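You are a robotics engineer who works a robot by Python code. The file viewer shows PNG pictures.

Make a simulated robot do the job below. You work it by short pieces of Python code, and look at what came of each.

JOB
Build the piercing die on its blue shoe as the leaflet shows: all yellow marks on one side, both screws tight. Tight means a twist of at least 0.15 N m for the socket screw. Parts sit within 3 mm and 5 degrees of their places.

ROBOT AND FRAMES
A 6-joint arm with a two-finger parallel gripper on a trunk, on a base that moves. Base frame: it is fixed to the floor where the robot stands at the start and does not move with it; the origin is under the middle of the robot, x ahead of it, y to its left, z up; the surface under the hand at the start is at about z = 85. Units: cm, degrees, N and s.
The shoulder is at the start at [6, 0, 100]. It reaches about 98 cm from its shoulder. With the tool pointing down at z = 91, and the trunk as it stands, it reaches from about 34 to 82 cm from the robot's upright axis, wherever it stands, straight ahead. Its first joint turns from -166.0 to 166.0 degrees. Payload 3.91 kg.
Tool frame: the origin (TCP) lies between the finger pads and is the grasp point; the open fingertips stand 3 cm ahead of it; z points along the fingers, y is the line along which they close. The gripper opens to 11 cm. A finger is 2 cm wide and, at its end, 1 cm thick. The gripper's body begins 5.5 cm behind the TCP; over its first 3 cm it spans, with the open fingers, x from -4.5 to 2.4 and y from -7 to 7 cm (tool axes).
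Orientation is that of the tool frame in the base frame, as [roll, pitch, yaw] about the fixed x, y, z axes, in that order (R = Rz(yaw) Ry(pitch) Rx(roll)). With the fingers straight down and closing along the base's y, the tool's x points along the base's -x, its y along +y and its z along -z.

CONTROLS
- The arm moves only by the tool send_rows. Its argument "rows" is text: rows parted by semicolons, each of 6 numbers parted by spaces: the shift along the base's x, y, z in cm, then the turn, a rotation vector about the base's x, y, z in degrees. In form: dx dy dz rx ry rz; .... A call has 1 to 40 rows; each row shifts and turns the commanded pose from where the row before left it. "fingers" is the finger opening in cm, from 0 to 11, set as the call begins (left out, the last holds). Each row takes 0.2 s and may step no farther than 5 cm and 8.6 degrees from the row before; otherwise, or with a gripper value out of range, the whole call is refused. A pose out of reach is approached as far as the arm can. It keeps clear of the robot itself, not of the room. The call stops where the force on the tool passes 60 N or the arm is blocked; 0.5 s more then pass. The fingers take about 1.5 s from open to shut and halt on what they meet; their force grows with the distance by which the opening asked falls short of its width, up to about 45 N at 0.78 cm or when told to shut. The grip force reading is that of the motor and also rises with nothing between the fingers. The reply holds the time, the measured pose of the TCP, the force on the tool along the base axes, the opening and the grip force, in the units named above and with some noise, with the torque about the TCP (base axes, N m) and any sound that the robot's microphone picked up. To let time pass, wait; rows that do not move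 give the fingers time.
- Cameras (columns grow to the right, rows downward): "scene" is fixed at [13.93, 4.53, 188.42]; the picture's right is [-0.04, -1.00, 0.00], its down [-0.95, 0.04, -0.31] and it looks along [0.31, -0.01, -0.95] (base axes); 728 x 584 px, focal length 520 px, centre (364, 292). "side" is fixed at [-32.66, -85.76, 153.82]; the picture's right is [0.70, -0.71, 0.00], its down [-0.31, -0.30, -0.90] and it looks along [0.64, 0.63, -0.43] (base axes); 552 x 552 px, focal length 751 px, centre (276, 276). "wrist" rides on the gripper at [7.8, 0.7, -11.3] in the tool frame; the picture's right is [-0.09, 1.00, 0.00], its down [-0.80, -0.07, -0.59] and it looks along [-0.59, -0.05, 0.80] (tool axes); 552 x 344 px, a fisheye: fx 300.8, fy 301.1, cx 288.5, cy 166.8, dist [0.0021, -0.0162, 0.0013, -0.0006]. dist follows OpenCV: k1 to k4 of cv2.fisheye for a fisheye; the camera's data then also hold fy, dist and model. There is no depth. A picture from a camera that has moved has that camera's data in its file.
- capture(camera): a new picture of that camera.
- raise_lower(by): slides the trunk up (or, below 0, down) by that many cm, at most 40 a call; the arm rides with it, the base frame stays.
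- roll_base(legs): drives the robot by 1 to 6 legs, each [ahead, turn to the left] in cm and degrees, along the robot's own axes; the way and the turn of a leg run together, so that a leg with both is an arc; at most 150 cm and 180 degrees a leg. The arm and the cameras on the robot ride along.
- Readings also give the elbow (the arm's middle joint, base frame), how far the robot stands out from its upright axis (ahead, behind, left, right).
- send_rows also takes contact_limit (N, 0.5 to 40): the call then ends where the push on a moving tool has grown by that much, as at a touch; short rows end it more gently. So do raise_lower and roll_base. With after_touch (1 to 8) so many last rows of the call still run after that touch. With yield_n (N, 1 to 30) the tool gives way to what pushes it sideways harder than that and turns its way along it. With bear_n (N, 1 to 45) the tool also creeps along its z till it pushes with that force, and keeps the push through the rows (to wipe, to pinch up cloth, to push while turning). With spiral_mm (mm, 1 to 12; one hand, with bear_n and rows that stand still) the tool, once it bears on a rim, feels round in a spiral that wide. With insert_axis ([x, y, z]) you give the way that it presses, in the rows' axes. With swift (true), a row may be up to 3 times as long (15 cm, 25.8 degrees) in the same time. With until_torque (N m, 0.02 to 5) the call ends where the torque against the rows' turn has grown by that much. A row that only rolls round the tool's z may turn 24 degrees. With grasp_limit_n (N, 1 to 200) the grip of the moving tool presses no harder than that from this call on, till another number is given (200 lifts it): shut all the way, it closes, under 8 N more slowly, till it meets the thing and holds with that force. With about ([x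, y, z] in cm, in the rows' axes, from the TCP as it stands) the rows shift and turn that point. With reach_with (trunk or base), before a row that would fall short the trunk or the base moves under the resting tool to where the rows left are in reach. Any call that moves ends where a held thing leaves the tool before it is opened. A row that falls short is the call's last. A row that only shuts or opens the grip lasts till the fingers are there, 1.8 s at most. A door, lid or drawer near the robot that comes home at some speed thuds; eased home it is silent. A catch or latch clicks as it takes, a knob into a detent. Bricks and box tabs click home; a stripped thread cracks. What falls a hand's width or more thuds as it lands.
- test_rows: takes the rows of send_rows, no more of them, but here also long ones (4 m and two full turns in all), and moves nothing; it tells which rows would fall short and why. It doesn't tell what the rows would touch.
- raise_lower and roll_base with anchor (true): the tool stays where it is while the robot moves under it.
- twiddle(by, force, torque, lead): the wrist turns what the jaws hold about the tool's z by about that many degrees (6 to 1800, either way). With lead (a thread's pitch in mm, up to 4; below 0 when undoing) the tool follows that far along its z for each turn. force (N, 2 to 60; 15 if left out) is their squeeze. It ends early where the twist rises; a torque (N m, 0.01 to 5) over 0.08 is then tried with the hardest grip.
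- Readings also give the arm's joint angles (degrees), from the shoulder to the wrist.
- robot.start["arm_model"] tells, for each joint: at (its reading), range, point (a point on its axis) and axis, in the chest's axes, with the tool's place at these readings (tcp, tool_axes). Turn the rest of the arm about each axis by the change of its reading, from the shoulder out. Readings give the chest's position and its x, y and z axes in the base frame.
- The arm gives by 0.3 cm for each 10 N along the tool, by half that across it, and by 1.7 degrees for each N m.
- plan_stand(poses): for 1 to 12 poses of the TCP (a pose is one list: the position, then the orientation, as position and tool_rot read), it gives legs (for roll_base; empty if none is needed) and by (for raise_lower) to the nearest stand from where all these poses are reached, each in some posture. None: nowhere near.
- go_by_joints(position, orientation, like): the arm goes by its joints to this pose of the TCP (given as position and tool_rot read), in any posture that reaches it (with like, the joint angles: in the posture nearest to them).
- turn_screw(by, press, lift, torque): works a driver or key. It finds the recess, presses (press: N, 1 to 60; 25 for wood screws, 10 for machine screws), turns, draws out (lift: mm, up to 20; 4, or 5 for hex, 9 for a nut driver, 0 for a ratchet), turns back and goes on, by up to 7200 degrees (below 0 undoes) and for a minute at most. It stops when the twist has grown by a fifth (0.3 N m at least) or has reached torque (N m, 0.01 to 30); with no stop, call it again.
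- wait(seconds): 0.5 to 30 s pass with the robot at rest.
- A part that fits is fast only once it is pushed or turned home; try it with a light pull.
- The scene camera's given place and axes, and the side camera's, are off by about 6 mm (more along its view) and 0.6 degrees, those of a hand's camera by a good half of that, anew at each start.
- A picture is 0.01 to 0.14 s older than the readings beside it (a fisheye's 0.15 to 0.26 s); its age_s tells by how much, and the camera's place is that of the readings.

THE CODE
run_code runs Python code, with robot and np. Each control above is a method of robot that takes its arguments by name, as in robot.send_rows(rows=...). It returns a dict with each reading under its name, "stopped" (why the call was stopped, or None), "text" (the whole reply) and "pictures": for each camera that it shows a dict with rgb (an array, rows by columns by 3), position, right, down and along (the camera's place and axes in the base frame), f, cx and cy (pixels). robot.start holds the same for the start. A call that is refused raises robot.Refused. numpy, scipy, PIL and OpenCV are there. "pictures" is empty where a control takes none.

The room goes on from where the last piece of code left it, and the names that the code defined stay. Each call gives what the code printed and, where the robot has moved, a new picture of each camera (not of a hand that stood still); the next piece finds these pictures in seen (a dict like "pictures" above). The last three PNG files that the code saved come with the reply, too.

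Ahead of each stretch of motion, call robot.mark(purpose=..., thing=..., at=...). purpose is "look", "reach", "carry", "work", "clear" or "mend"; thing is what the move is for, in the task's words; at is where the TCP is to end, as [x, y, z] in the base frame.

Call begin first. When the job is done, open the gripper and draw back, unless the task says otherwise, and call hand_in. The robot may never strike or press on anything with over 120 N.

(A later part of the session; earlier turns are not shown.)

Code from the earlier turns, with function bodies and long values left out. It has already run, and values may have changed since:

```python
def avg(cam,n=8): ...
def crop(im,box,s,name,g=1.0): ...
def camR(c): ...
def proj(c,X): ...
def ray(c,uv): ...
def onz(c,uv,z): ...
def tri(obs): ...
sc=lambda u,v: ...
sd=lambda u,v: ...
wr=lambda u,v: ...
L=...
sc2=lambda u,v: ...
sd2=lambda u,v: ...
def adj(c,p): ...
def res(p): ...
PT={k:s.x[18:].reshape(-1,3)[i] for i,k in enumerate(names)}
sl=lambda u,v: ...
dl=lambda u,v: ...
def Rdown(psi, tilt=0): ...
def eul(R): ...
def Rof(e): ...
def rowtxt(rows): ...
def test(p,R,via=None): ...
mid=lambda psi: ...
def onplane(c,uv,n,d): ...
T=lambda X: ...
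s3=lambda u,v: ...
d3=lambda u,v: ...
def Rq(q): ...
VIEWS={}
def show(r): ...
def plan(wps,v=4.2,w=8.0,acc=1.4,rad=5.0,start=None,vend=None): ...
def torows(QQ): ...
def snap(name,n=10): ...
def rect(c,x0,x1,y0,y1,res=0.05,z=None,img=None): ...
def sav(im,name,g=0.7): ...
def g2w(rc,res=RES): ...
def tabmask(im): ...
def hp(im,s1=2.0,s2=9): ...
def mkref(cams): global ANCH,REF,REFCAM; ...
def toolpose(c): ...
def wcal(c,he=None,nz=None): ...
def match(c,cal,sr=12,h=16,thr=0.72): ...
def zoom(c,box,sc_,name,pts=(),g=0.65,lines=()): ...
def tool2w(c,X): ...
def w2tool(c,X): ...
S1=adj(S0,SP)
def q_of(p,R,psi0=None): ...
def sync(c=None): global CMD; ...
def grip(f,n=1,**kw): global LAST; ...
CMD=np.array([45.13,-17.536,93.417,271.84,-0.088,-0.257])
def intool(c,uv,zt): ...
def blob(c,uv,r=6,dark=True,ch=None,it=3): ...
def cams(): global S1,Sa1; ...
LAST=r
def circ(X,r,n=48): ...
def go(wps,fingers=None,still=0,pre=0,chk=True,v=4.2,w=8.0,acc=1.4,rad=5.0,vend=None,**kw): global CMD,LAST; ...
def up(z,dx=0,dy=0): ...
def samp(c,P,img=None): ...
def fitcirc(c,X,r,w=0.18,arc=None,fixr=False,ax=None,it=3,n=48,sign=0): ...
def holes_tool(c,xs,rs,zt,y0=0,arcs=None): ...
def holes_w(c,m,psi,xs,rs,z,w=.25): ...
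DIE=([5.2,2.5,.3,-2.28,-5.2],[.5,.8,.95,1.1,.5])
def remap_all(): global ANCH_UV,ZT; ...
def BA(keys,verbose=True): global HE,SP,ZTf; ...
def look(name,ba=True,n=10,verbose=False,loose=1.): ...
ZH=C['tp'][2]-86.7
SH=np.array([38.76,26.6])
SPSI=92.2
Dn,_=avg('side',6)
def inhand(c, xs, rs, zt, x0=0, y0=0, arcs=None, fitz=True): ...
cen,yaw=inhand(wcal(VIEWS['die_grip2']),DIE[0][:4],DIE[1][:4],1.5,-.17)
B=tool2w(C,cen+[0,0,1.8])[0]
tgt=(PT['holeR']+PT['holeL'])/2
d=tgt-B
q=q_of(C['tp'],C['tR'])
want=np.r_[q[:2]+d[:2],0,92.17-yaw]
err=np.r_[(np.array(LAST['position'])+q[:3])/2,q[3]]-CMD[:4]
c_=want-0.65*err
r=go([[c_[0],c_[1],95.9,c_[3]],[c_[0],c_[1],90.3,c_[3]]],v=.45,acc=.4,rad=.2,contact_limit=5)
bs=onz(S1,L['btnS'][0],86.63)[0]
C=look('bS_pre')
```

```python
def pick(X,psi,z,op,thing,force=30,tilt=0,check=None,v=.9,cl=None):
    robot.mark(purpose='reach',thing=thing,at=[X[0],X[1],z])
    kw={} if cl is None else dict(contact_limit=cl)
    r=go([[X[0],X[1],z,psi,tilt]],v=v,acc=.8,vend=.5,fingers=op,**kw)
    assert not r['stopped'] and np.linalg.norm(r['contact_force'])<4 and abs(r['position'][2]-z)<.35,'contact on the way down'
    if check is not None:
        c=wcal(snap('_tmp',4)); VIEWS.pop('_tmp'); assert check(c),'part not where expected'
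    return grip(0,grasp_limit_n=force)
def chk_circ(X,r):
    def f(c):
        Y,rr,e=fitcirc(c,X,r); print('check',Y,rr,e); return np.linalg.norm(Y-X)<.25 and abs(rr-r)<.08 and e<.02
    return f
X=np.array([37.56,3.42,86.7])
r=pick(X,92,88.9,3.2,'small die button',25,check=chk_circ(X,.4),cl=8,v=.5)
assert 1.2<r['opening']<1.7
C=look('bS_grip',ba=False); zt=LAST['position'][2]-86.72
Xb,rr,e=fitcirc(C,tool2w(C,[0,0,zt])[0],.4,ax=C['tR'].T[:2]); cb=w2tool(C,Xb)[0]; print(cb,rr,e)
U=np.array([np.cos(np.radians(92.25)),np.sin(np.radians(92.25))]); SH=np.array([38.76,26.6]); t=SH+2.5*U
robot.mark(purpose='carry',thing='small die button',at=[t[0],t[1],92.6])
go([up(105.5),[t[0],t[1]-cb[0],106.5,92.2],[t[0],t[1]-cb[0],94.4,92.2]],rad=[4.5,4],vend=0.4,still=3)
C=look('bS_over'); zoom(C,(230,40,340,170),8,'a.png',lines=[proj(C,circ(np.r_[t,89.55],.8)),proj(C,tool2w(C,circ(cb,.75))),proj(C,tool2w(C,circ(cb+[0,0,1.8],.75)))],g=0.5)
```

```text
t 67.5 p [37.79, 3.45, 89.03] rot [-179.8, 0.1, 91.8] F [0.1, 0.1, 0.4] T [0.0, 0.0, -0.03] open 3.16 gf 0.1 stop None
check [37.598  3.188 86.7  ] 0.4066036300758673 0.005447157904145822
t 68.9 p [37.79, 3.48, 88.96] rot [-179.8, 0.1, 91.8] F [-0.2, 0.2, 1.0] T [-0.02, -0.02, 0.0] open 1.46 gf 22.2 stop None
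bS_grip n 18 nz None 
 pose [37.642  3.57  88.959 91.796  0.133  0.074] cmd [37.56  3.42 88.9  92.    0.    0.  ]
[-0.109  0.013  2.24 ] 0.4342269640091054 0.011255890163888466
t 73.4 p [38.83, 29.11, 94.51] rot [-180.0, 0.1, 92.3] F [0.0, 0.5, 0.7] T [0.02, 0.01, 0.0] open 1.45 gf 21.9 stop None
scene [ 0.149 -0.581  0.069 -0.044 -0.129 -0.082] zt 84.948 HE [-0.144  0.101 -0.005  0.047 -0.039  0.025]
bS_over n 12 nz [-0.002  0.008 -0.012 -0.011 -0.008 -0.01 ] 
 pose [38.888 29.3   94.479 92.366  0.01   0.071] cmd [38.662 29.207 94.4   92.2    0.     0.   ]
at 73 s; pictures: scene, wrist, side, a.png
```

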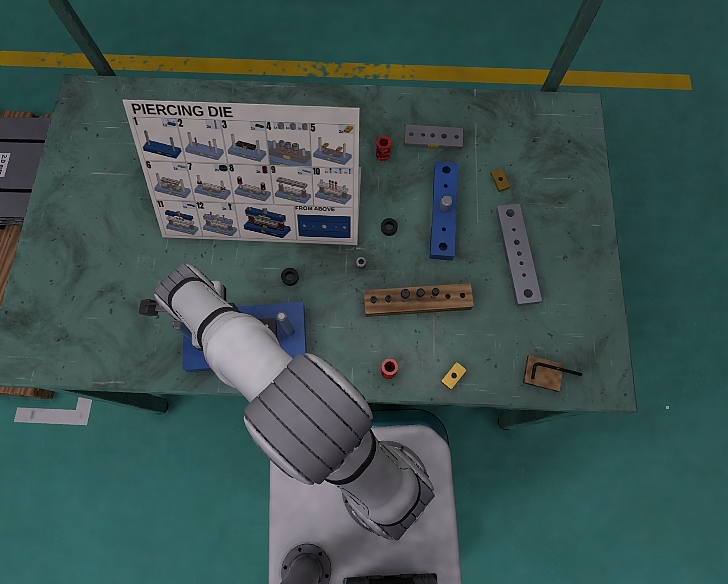

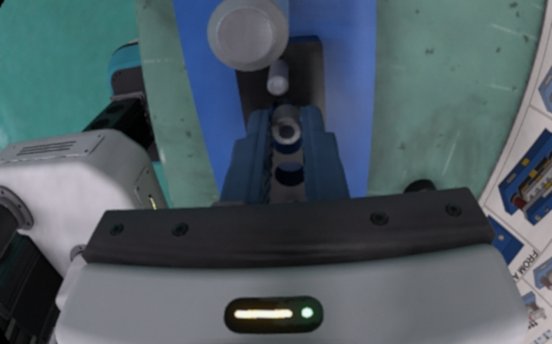

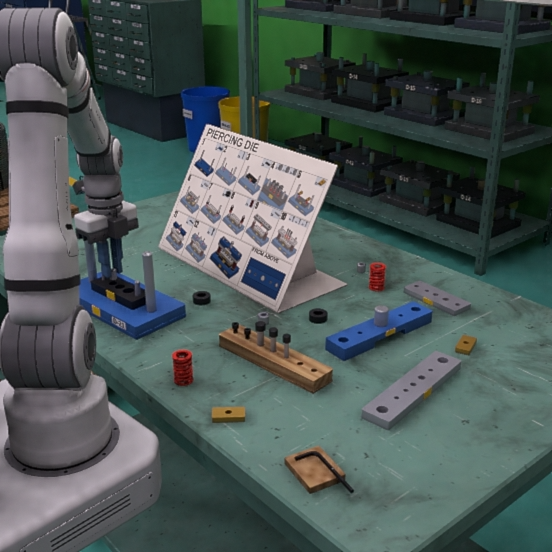

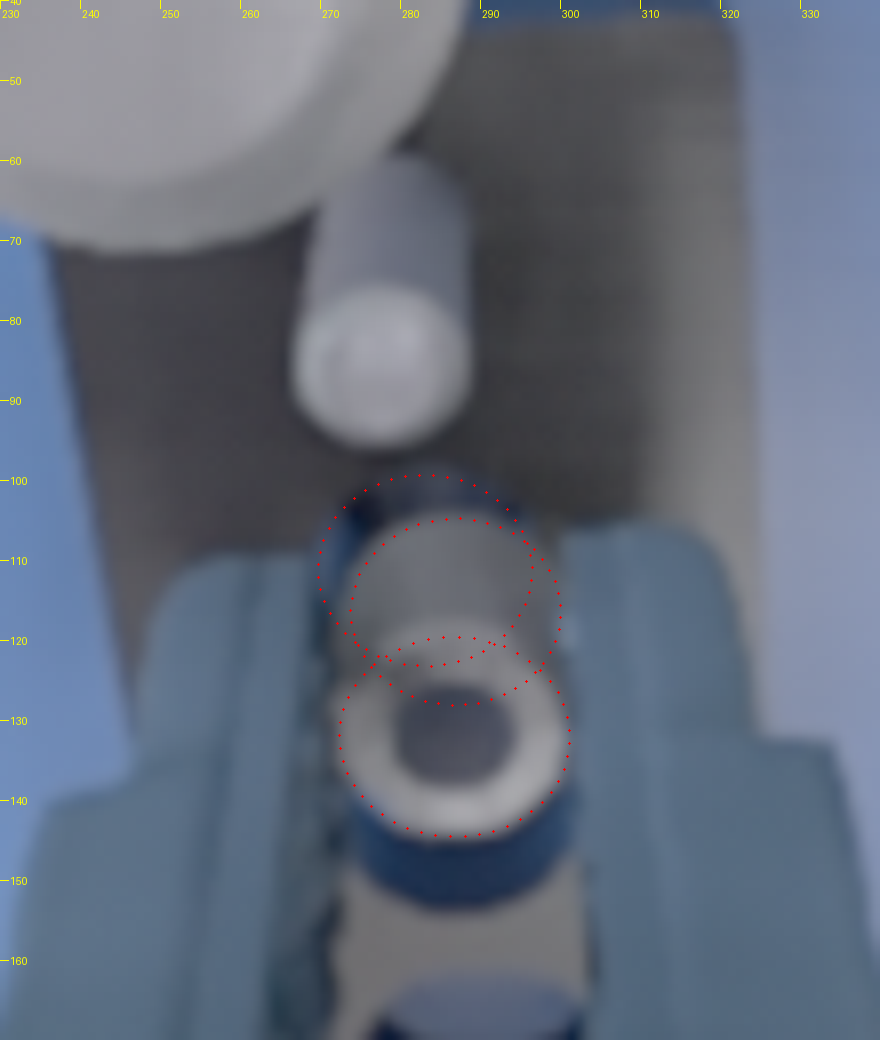

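```python
hS=fitcirc(C,np.r_[t,89.55],.8,arc=(40,200),fixr=True); hM=fitcirc(C,np.r_[SH+.3*U,89.55],.95,arc=(235,305),fixr=True); dl_=fitcirc(C,np.r_[SH+5.2*U,92.0],.47,arc=(170,370))
print(hS,hM,dl_,SH+.3*U,SH+5.2*U)
B=tool2w(C,cb+[.02,0,1.8])[0]; d=hS[0]-B; print(B,d)
def cur_est(c): 
    q=q_of(c['tp'],c['tR']); q[:3]=.6*q[:3]+.4*np.array(LAST['position']); return q
q=cur_est(C); want=q[:2]+d[:2]; print(q,want)
c_=want-np.array([.12,-.03])
r=go([[c_[0],c_[1],93.85,92.2],[c_[0],c_[1],92.3,92.2]],v=.3,acc=.3,rad=.2,contact_limit=5)
C=look('bS_in',ba=False); zoom(C,(230,40,340,170),8,'a.png',g=0.5)
```

```text
(array([38.725, 29.172, 89.55 ]), 0.8, np.float64(0.01845494295580173)) (array([38.792, 26.938, 89.55 ]), 0.95, np.float64(0.005216172004858723)) (array([38.583, 31.743, 92.   ]), np.float64(0.5289301030763887), np.float64(0.00860616894008621)) [38.748 26.9  ] [38.556 31.796]
[38.9   29.211 90.439] [-0.175 -0.039 -0.889]
[38.865 29.224 94.492 92.366  0.01   0.071] [38.69  29.185]
t 75.8 p [38.74, 29.19, 92.72] rot [-180.0, 0.1, 92.3] F [-0.4, 0.1, 0.5] T [-0.01, 0.03, -0.01] open 1.45 gf 21.6 stop stopped in row 8: the force on the tool changed by as much as was asked; the commanded pose now lies on the row's line, as far along as the tool got
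bS_in n 8 nz None 
 pose [38.62  29.19  92.559 92.412  0.063  0.053] cmd [38.57  29.215 92.72  92.2    0.     0.   ]
at 76 s; pictures: scene, wrist, side, a.png
```

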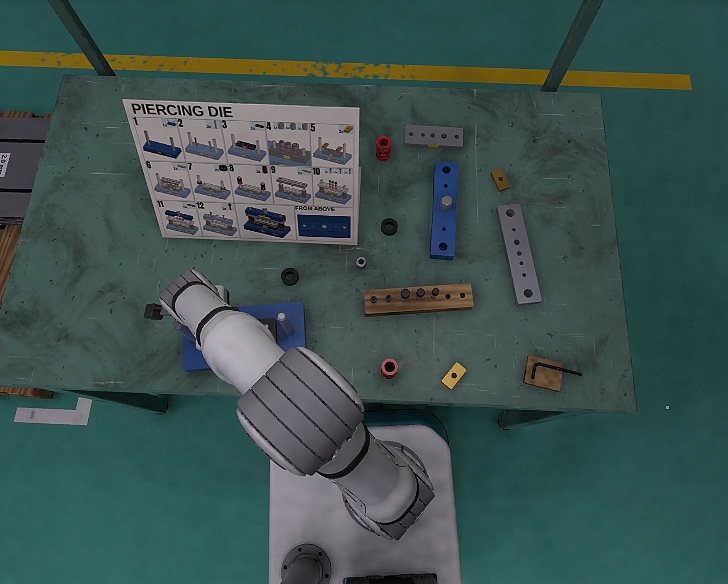

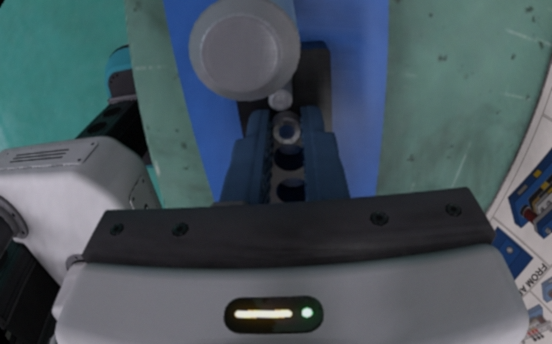

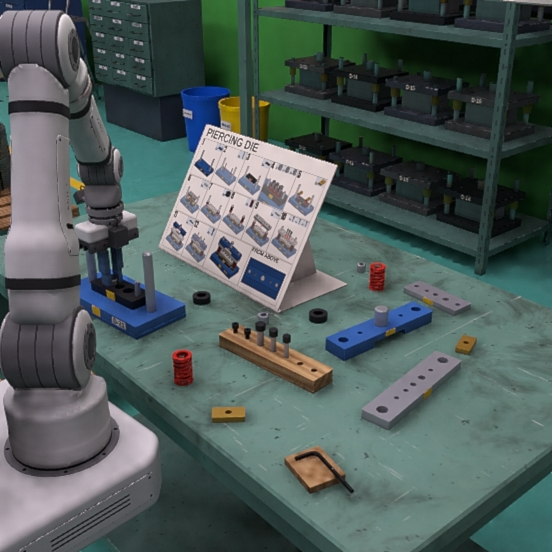

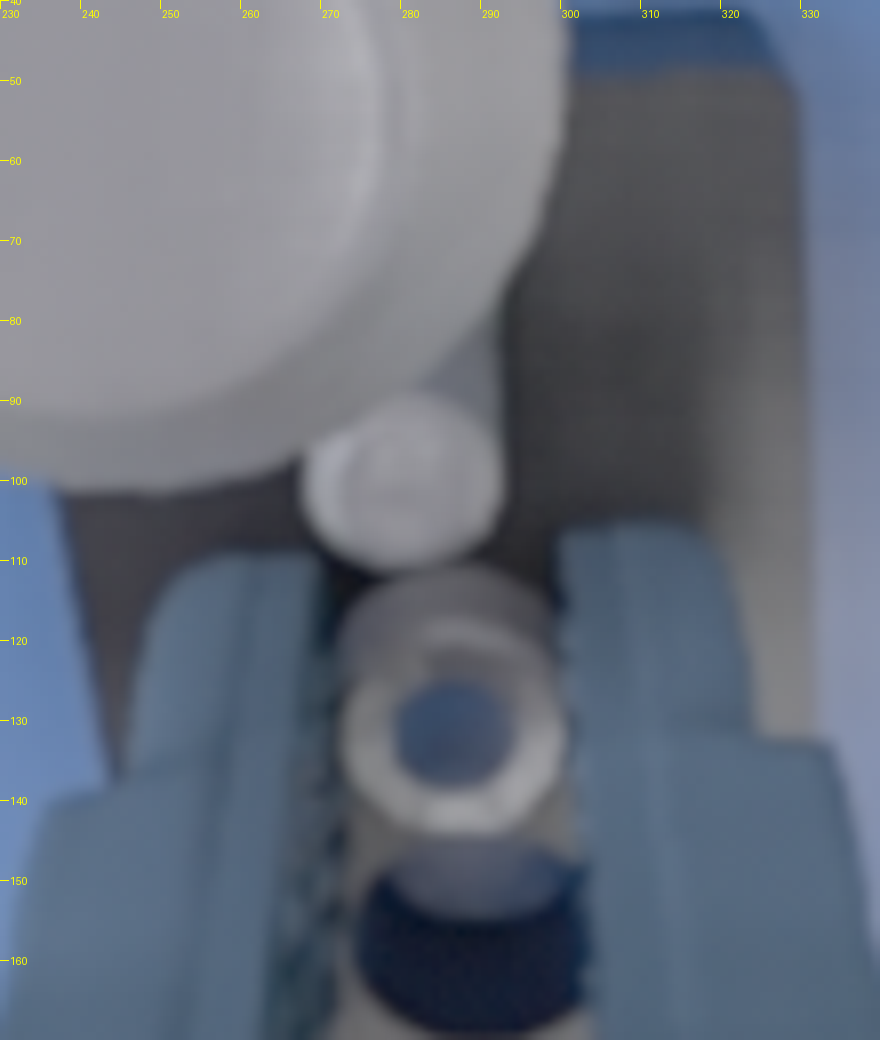

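```python
robot.mark(purpose='clear',thing='small die button',at=[38.7,29.2,104])
grip(3.4)
C=look('bS_rel',ba=False); zoom(C,(230,70,340,200),8,'b.png',lines=[proj(C,circ(np.r_[t,89.52],.4))],g=0.5)
bl=onz(S1,L['btnL'][0],86.7)[0]; print(bl)
robot.mark(purpose='reach',thing='large die button',at=[bl[0],bl[1],88.9])
go([up(106),[bl[0]-1.5,bl[1]+2,105,92],[bl[0],bl[1],92.5,92]],rad=[3.5,5],vend=.5,still=2,fingers=3.8)
C=look('bL_pre'); zoom(C,(230,40,340,170),8,'a.png',[proj(C,bl)[0]],g=0.6)
print(fitcirc(C,bl,.6),fitcirc(C,bl,1.05,arc=(180,360)))
```

```text
t 76.3 p [38.74, 29.2, 92.72] rot [-180.0, 0.1, 92.3] F [0.0, -0.1, 1.0] T [0.02, 0.0, 0.0] open 3.39 gf 0.0 stop None
bS_rel n 8 nz None 
 pose [38.622 29.201 92.558 92.414  0.057  0.047] cmd [38.57  29.215 92.72  92.2    0.     0.   ]
[53.809  2.781 86.7  ]
t 80.4 p [53.94, 2.6, 92.21] rot [-179.8, -0.1, 91.7] F [-0.6, 0.4, 0.1] T [0.03, 0.0, -0.02] open 3.78 gf 0.0 stop None
scene [ 0.125 -0.567  0.059 -0.054 -0.14  -0.067] zt 84.948 HE [-0.146  0.104 -0.007  0.052 -0.026  0.017]
bL_pre n 18 nz [-0.023 -0.063 -0.028  0.018  0.028 -0.06 ] 
 pose [53.92   2.83  92.268 91.87  -0.061  0.183] cmd [53.809  2.781 92.5   92.     0.     0.   ]
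(array([53.721,  2.724, 86.7  ]), np.float64(0.6036998500660892), np.float64(0.005303357210104831)) (array([53.729,  2.769, 86.7  ]), np.float64(1.0623818218393108), np.float64(0.009959007722551427))
at 80 s; pictures: scene, wrist, side, b.png, a.png
```

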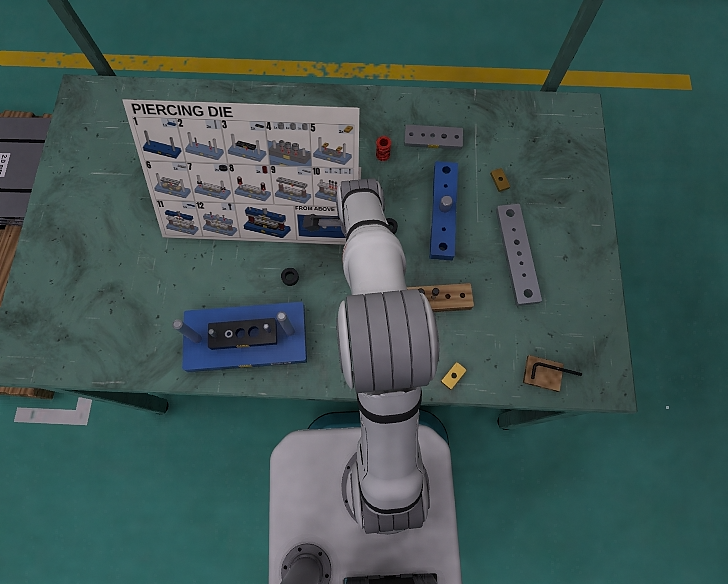

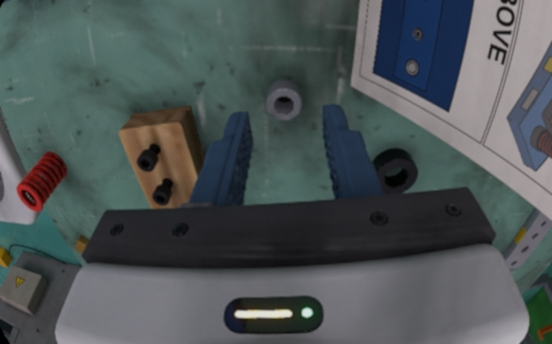

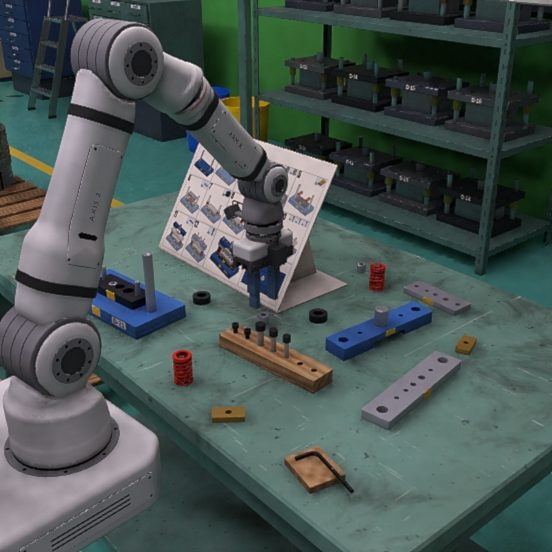

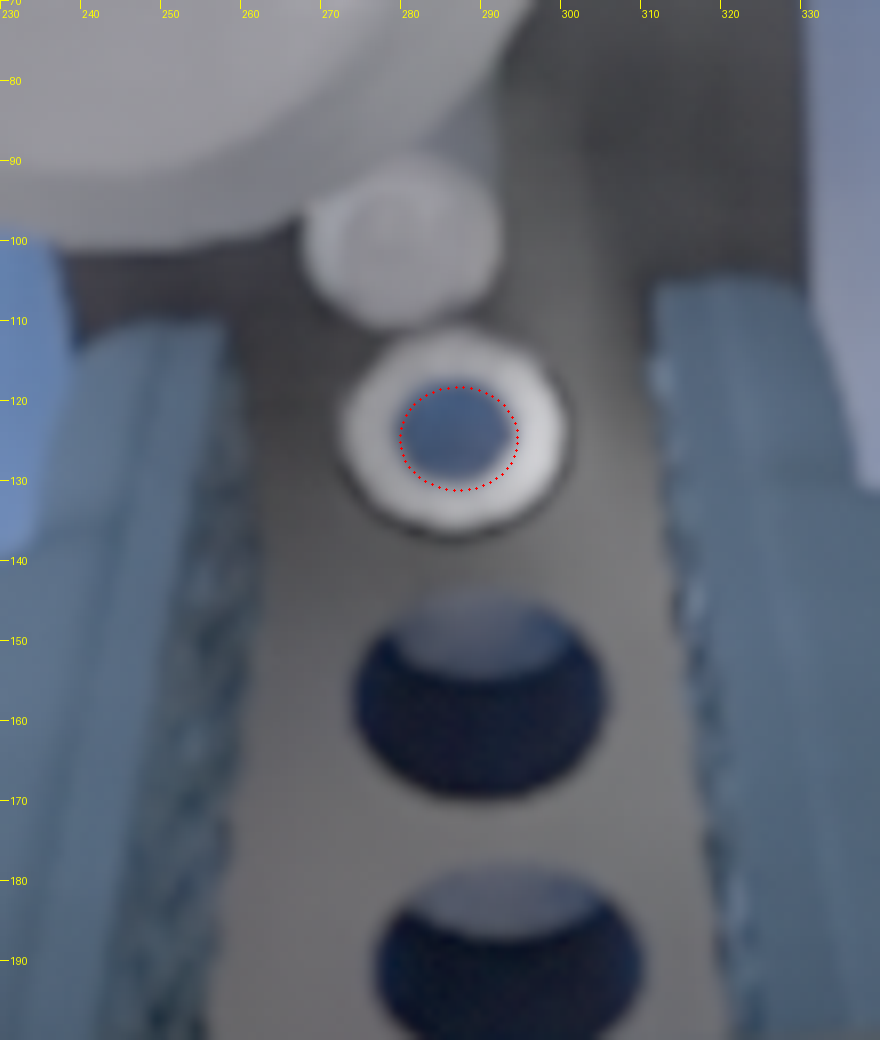

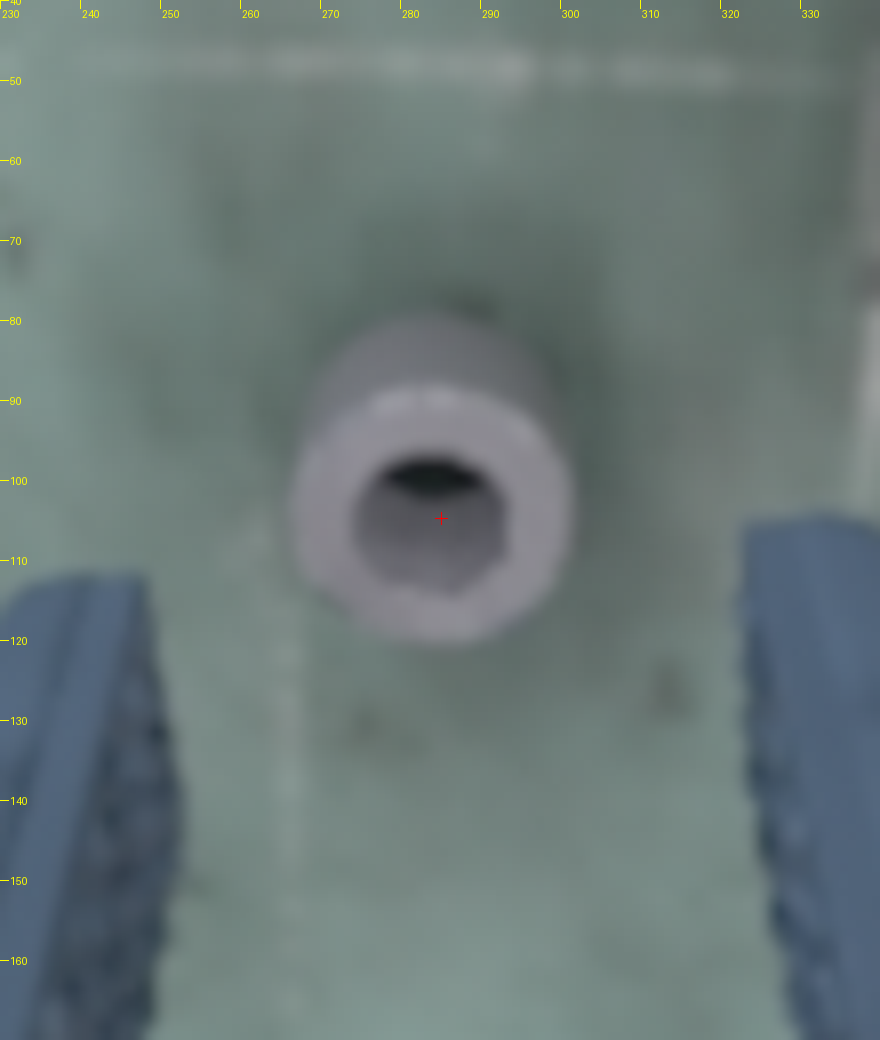

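```python
X=np.array([53.72,2.73,86.7])
def chk_circ(X,r,tol=.4):
    def f(c):
        Y,rr,e=fitcirc(c,X,r,w=.25); print('check',Y,rr,e); return np.linalg.norm(Y-X)<tol and abs(rr-r)<.08 and e<.03
    return f
r=pick(X-[.08,0,0],92,88.95,3.8,'large die button',25,check=chk_circ(X,.6),cl=8,v=.5)
assert 1.8<r['opening']<2.3
C=look('bL_grip',ba=False); zt=LAST['position'][2]-86.72
Xb,rr,e=fitcirc(C,tool2w(C,[0,0,zt])[0],.6,ax=C['tR'].T[:2],w=.25); cb=w2tool(C,Xb)[0]; print(cb,rr,e)
t=SH-2.28*U; ERR=np.array([.14,-.03])
robot.mark(purpose='carry',thing='large die button',at=[t[0],t[1],92.6])
g=t-cb[0]*U-ERR
go([up(104,-2),[g[0]+1,g[1]-1,108,92.2],[g[0],g[1],103,92.2],[g[0],g[1],94.3,92.2]],rad=[5,4,2],vend=0.4,still=3)
C=look('bL_over'); zoom(C,(230,20,340,170),8,'a.png',lines=[proj(C,circ(np.r_[t,89.55],1.1)),proj(C,tool2w(C,circ(cb,1.05))),proj(C,tool2w(C,circ(cb+[0,0,1.8],1.05)))],g=0.5)
hL=fitcirc(C,np.r_[t,89.55],1.1,arc=(50,130),fixr=True); hM=fitcirc(C,np.r_[SH+.3*U,89.55],.95); hS=fitcirc(C,np.r_[SH+2.5*U,89.55],.4)
print(hL,t,'\n',hM,SH+.3*U,'\n',hS,SH+2.5*U,'\n',tool2w(C,cb+[0,0,1.8]))
```

```text
t 82.4 p [53.71, 2.68, 88.86] rot [-179.8, -0.1, 91.7] F [-0.3, -0.1, -0.1] T [0.0, 0.01, 0.02] open 3.78 gf 0.1 stop None
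check [53.711  2.742 86.7  ] 0.5980804401052182 0.00905279889216091
t 84.0 p [53.68, 2.7, 88.87] rot [-179.9, -0.1, 91.7] F [0.2, 0.1, -0.1] T [0.0, -0.03, 0.02] open 2.1 gf 22.0 stop None
bL_grip n 15 nz None 
 pose [53.709  2.775 88.826 91.898 -0.049  0.206] cmd [53.64  2.73 88.95 92.    0.    0.  ]
[-0.131  0.011  2.15 ] 0.6281616857696494 0.006506878062355503
t 88.5 p [38.86, 24.74, 93.98] rot [-179.9, -0.1, 91.7] F [0.0, 0.4, -0.1] T [-0.02, 0.02, 0.0] open 2.1 gf 21.9 stop None
scene [ 0.12  -0.565  0.062 -0.055 -0.142 -0.071] zt 84.952 HE [-0.146  0.106 -0.006  0.048 -0.028  0.021]
bL_over n 8 nz [-0.004 -0.023 -0.009 -0.01  -0.001  0.018] 
 pose [38.763 24.593 94.012 91.883  0.005  0.143] cmd [38.704 24.483 94.3   92.2    0.     0.   ]
(array([38.897, 24.378, 89.55 ]), 1.1, np.float64(0.005905576373210782)) [38.85  24.322] 
 (array([38.771, 26.943, 89.55 ]), np.float64(0.9647535683844382), np.float64(0.0072392256993159656)) [38.748 26.9  ] 
 (array([38.696, 29.172, 89.55 ]), np.float64(0.40454391215569674), np.float64(0.0027164181256430133)) [38.662 29.098] 
 [[38.768 24.462 90.062]]
at 89 s; pictures: scene, wrist, side, a.png
```

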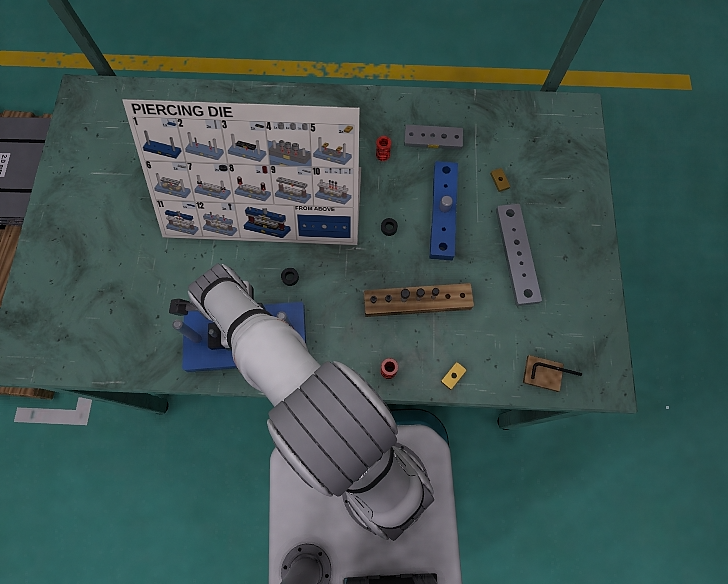

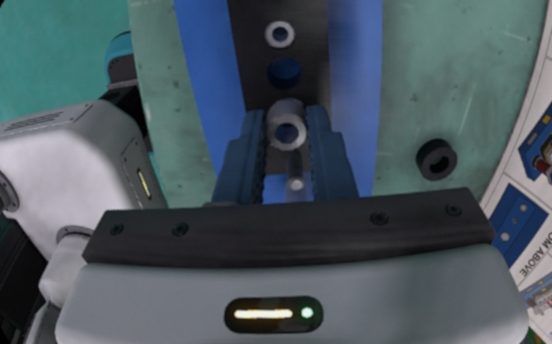

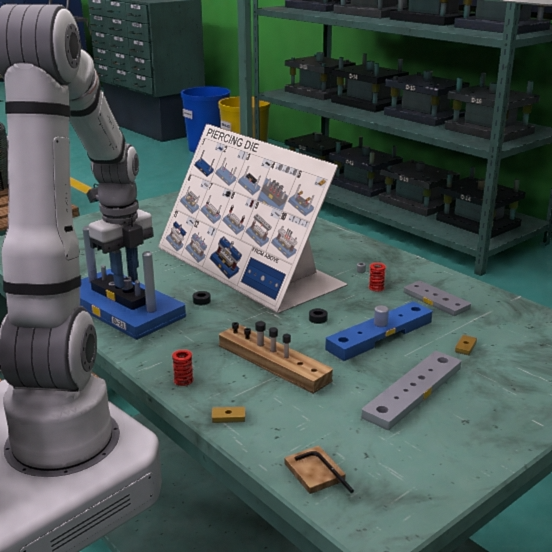

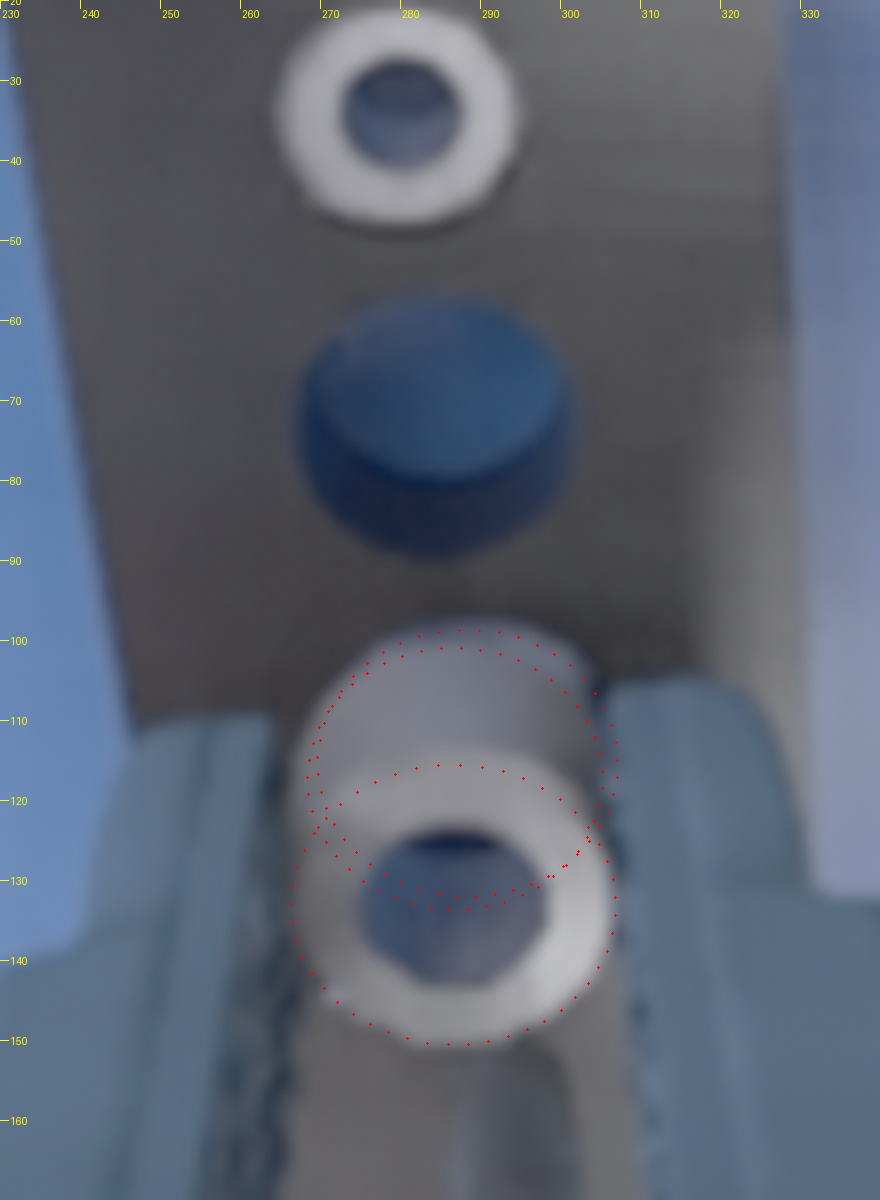

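```python
def corr(c,d,dpsi=0):
    q=cur_est(c); err=q[:2]-CMD[:2]; want=q[:2]+np.array(d[:2]); c_=want-(0.6*err+[.04,-.02]); print('err',err,'want',want,'cmd',c_); return c_
c_=corr(C,[.11,-.09])
r=go([[c_[0],c_[1],94.05,92.2],[c_[0],c_[1],92.2,92.2]],v=.3,acc=.3,rad=.1,contact_limit=5)
C=look('bL_in',ba=False); zoom(C,(230,40,340,170),8,'a.png',g=0.5)
```

```text
err [0.098 0.169] want [38.912 24.562] cmd [38.813 24.481]
t 90.2 p [38.87, 24.42, 93.36] rot [-179.9, -0.1, 91.7] F [1.3, -0.6, -0.1] T [0.01, 0.0, 0.03] open 2.1 gf 21.4 stop stopped in row 6: the force on the tool changed by as much as was asked; the commanded pose now lies on the row's line, as far along as the tool got
bL_in n 7 nz None 
 pose [38.779 24.464 93.286 91.901 -0.044  0.156] cmd [38.813 24.481 93.36  92.2    0.     0.   ]
at 90 s; pictures: scene, wrist, side, a.png
```

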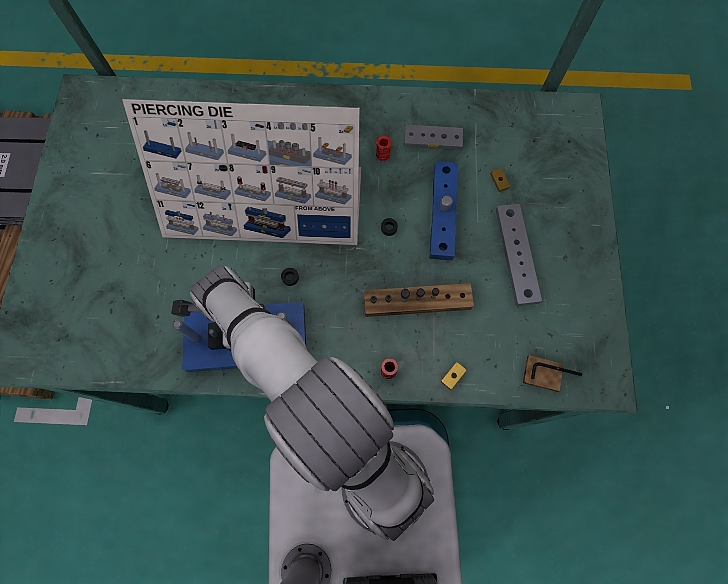

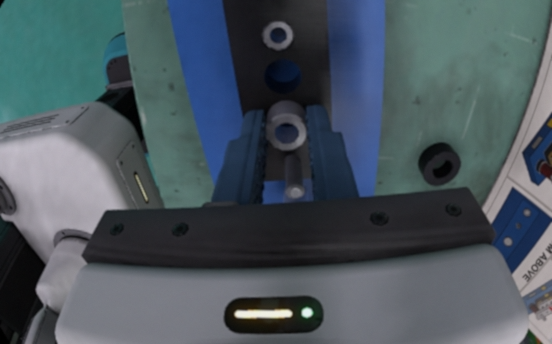

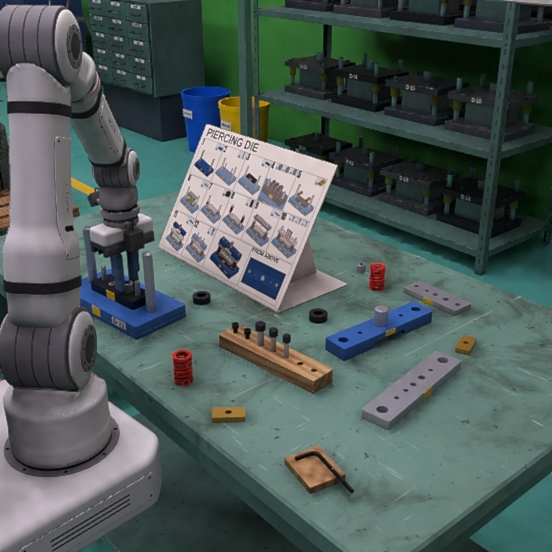

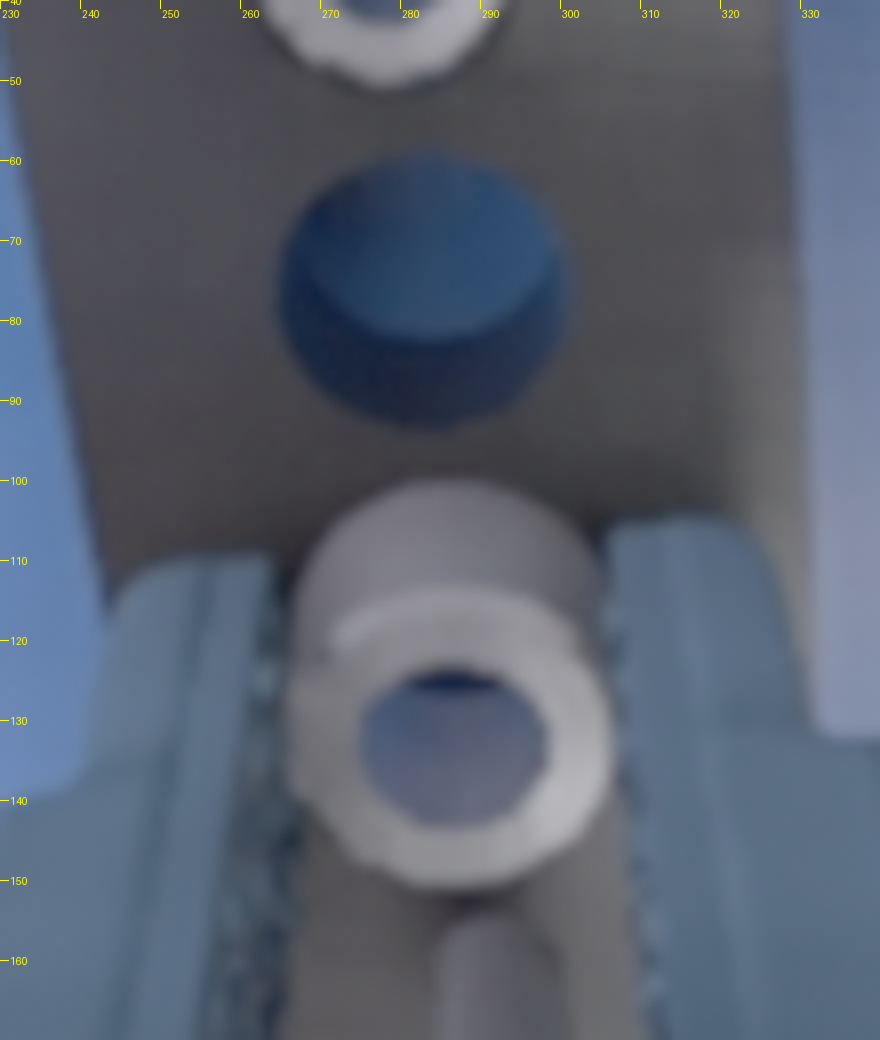

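```python
hM=fitcirc(C,np.r_[SH+.3*U,89.53],.95,w=.25); hS=fitcirc(C,np.r_[SH+2.5*U,89.53],.4,w=.25); print(hM,hS)
hLp=hM[0][:2]-2.59*U; print('L hole',hLp)
Xb,rr,e=fitcirc(C,tool2w(C,cb)[0],.6,ax=C['tR'].T[:2]); print(Xb,rr,w2tool(C,Xb))
Xo=fitcirc(C,tool2w(C,cb+[0,0,1.7])[0],1.05,arc=(30,150),fixr=True); print(Xo)
Xo=fitcirc(C,tool2w(C,cb+[0,0,.05])[0],1.05,arc=(200,340),fixr=True); print(Xo)
```

```text
(array([38.728, 26.886, 89.53 ]), np.float64(0.9723479467193492), np.float64(0.005055298269324533)) (array([38.643, 29.132, 89.53 ]), np.float64(0.41103737427682446), np.float64(0.002947773449644031))
L hole [38.83  24.298]
[38.794 24.337 91.136] 0.6188521056807369 [[-0.129  0.016  2.15 ]]
(array([38.767, 24.422, 89.436]), 1.05, np.float64(0.0058816364493500415))
(array([38.769, 24.319, 91.086]), 1.05, np.float64(0.010502622418398187))
at 90 s; pictures: none, as the robot has not moved
```

```python
r=go([[CMD[0]+.08,CMD[1]-.06,CMD[2],92.2],[CMD[0]+.08,CMD[1]-.06,92.2,92.2]],v=.2,acc=.15,rad=.02,contact_limit=7)
C=look('bL_in2',ba=False)
```

```text
t 91.5 p [39.05, 24.3, 93.12] rot [-179.6, -0.1, 91.7] F [-2.5, -0.3, -2.4] T [-0.03, 0.08, 0.02] open 2.1 gf 22.3 stop stopped in row 4: the force on the tool changed by as much as was asked; the commanded pose now lies on the row's line, as far along as the tool got
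bL_in2 n 7 nz None 
 pose [38.978 24.433 93.133 91.872  0.052  0.448] cmd [38.893 24.421 93.12  92.2    0.     0.   ]
at 92 s; pictures: scene, wrist, side
```

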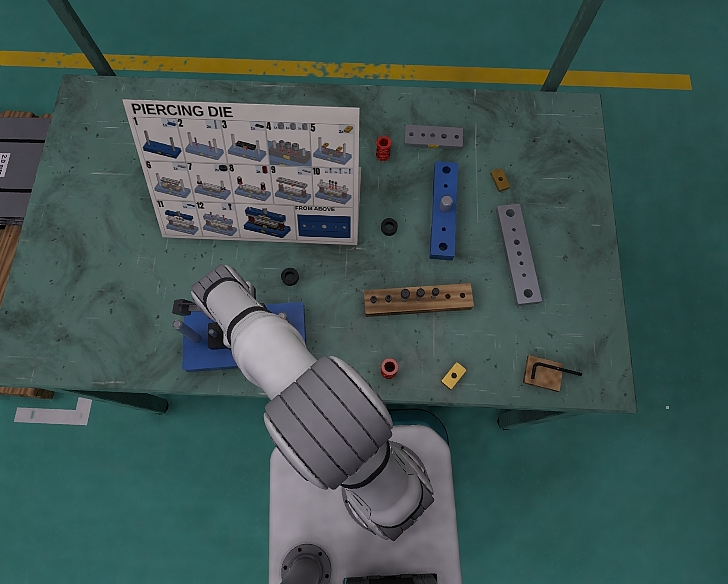

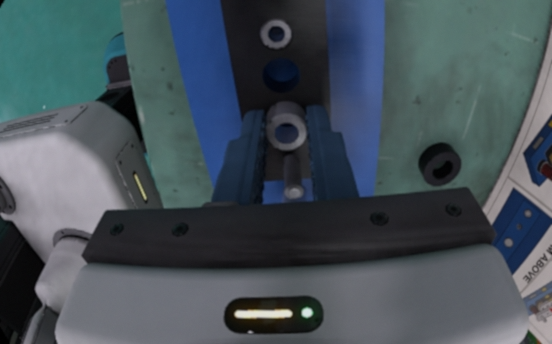

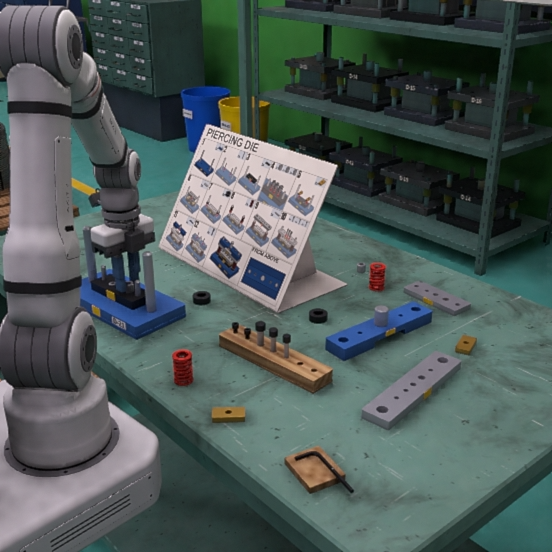

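```python
r=go([[CMD[0]-.05,CMD[1]+.02,92.7,92.2]],v=.2,acc=.15,still=1,contact_limit=15)
```

```text
t 92.8 p [38.81, 24.42, 92.84] rot [-179.8, 0.1, 91.8] F [-1.0, 0.7, -0.1] T [-0.01, 0.04, 0.02] open 2.1 gf 21.9 stop None
at 93 s; pictures: scene, wrist, side
```

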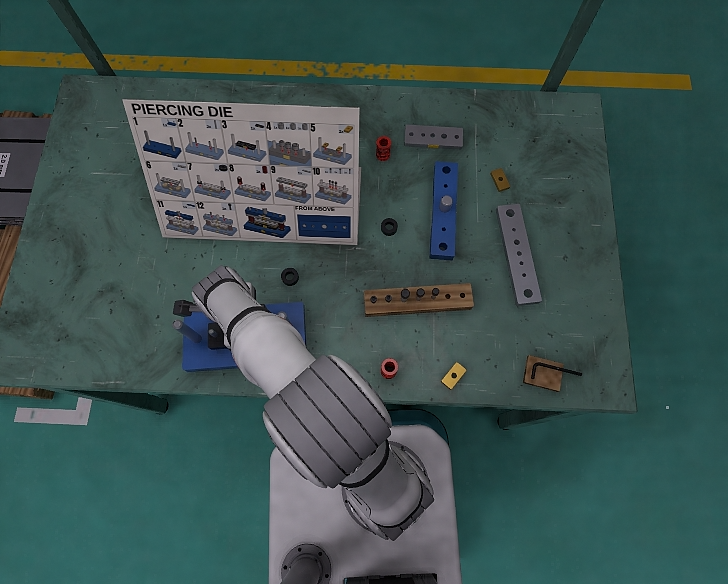

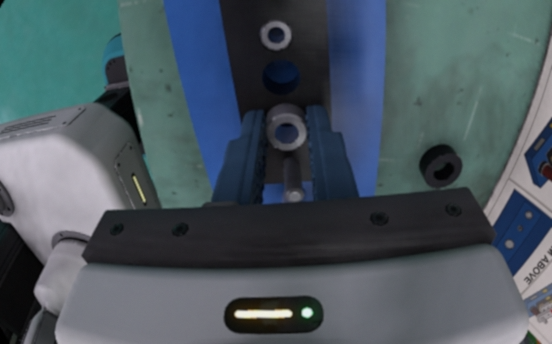

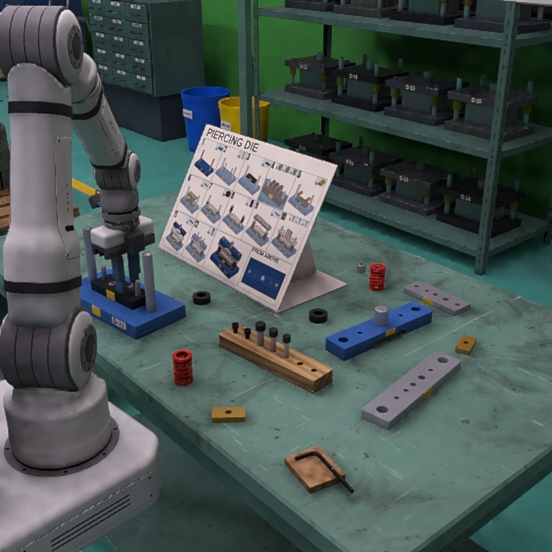

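```python
robot.mark(purpose='clear',thing='large die button',at=[38.8,24.4,104])
grip(3.6)
C=look('bL_rel',ba=False); zoom(C,(230,20,340,170),6,'b.png',g=0.5); print(fitcirc(C,np.r_[SH-2.28*U,89.53],.6,w=.25))
SHO=np.array([9.25,0.13,100.])
def boxpts(lo,hi,st=.7):
    g=np.meshgrid(*[np.linspace(a,b,max(2,int(np.ceil((b-a)/st))+1)) for a,b in zip(lo,hi)]); return np.c_[g[0].ravel(),g[1].ravel(),g[2].ravel()]
def handpts(op):
    Pn=[boxpts([-2.4,-5.6,-11],[2.4,5.6,-5.5]),boxpts([-4.5,-1.2,-8.7],[-2.4,1.2,-5.3]),boxpts([6.6,-.8,-14.3],[10.4,2.2,-10.4]),boxpts([3,-.6,-14],[7,1.6,-12])]
    for sg in(1,-1):
        for lo,hi in [([-1,op/2,.5],[1,op/2+1,3]),([-1,op/2,-5.5],[1,op/2+1.6,.5])]:
            p=boxpts(lo,hi,.5); p[:,1]*=sg; Pn.append(p)
    return np.vstack(Pn)
def armsph(q):
    R=Rq(q); w=q[:3]-20.5*R[:,2]; d=w-SHO; D=np.linalg.norm(d); a,b=40.17,37.2
    x=(a*a-b*b+D*D)/(2*D); h=np.sqrt(max(a*a-x*x,0)); u=d/D; n=np.array([0,0,1.])-u*u[2]; n/=np.linalg.norm(n); e=SHO+x*u+h*n
    f=(w-e)/b; fn=np.array([0,0,1.])-f*f[2]; fn/=np.linalg.norm(fn); e2=e+12*f+2.6*fn
    S=[np.r_[SHO+(e-SHO)*t,5] for t in np.linspace(0,1,15)]+[np.r_[e,6.5]]+[np.r_[e+(e2-e)*t,4.5] for t in np.linspace(0,1,6)]+[np.r_[e2+(w-e2)*t,3.8-.6*t] for t in np.linspace(0,1,14)]+[np.r_[w,4.8]]+[np.r_[q[:3]-t*R[:,2],3.8] for t in(13,15,17)]
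    return np.array(S),D
from scipy.spatial import cKDTree
def quad(a,b,c,st=.7):
    a,b,c=map(np.array,(a,b,c)); s_,t_=np.meshgrid(np.linspace(0,1,int(np.linalg.norm(b-a)/st)+2),np.linspace(0,1,int(np.linalg.norm(c-a)/st)+2)); return a+s_.reshape(-1,1)*(b-a)+t_.reshape(-1,1)*(c-a)
def cyl(x,y,r,z0,z1): return np.vstack([circ([x,y,z],rr,20) for z in np.linspace(z0,z1,int((z1-z0)/.4)+2) for rr in(r,r/2)])
OBS={'leaflet':np.vstack([quad([58.2,3.3,85],[61.7,45.2,85],[73.1,2.1,111.5]),quad([77.5,8,85],[78.5,40,85],[69,9,103])]),
 'postR':cyl(39.12,17.42,.8,87.7,99.2),'postL':cyl(38.4,35.8,.8,87.7,99.2),'sprF':cyl(80.3,-3.3,1.6,85,89.9),'sprN':cyl(31,-1.75,1.6,85,89.9),'shank':cyl(65.2,-15.75,1.3,85,90.5),
 'rack':np.vstack([cyl(45,y,.9,85,91.6) for y in(-5.5,-8.5,-11.5)]),'dowels':np.vstack([cyl(38.96,21.4,.47,89,92.2),cyl(38.56,31.8,.47,89,92.2)])}
def clear(wps,op,extra=None,skip=(),start=None,**kw):
    QQ=plan(wps,start=start,**kw); QQ=np.vstack([np.linspace(QQ[i],QQ[i+1],4)[:-1] for i in range(len(QQ)-1)]+[QQ[-1:]]); Hp=handpts(op)
    if extra is not None: Hp=np.vstack([Hp,extra])
    out={}; Ds=[]
    for k,o in OBS.items():
        if k in skip: continue
        T_=cKDTree(o); best=(99,0,'')
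        for i,q in enumerate(QQ):
            S,D=armsph(q); Ds.append(D); dh=T_.query(q[:3]+Hp@Rq(q).T,distance_upper_bound=8)[0].min(); da=(T_.query(S[:,:3])[0]-S[:,3]).min()
            if dh<best[0]: best=(dh,i/len(QQ),'hand')
            if da<best[0]: best=(da,i/len(QQ),'arm')
        if best[0]<6: out[k]='%.1f %s at %.2f'%(best[0],best[2],best[1])
    print(out,'D %.1f..%.1f'%(min(Ds),max(Ds)),'rows',len(QQ)//3, 'minz %.1f'%min((q[:3]+Hp@Rq(q).T)[:,2].min() for q in QQ))
bm=np.array([84.35,3.95,86.73]); PS,TL=252,25; e=np.array([np.cos(np.radians(PS)),np.sin(np.radians(PS))]); g=bm[:2]+.85*e
W=[up(107),[52,-2,107,170,12],[70,-9,102,235,25],[g[0],g[1],98,PS,TL],[g[0],g[1],92.5,PS,TL]]
clear(W,3.6,rad=[3.5,12,10,4]); clear([[g[0],g[1],88.9,PS,TL]],3.6,start=np.r_[W[-1],0])
print(robot.test_rows(rows=rowtxt(torows(plan(W,rad=[3.5,12,10,4],vend=.5))))['text'])
```

```text
t 93.5 p [38.83, 24.44, 92.81] rot [-179.8, 0.0, 92.3] F [0.1, 0.0, 0.2] T [-0.01, 0.02, 0.02] open 3.59 gf 0.1 stop None
bL_rel n 7 nz None 
 pose [38.871 24.4   92.686 92.404 -0.046  0.192] cmd [38.843 24.441 92.7   92.2    0.     0.   ]
(array([38.856, 24.393, 89.53 ]), np.float64(0.6062958176063397), np.float64(0.0032262352629436122))
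{'leaflet': '2.9 hand at 0.86', 'postR': '1.7 hand at 0.03', 'postL': '3.9 hand at 0.00', 'sprF': '5.3 hand at 0.99', 'dowels': '2.3 hand at 0.00'} D 40.5..73.7 rows 29 minz 89.4
{'leaflet': '3.2 arm at 0.92', 'sprF': '3.2 hand at 0.92'} D 72.7..73.2 rows 4 minz 85.8
every row is in reach
at 94 s; pictures: scene, wrist, side, b.png
```

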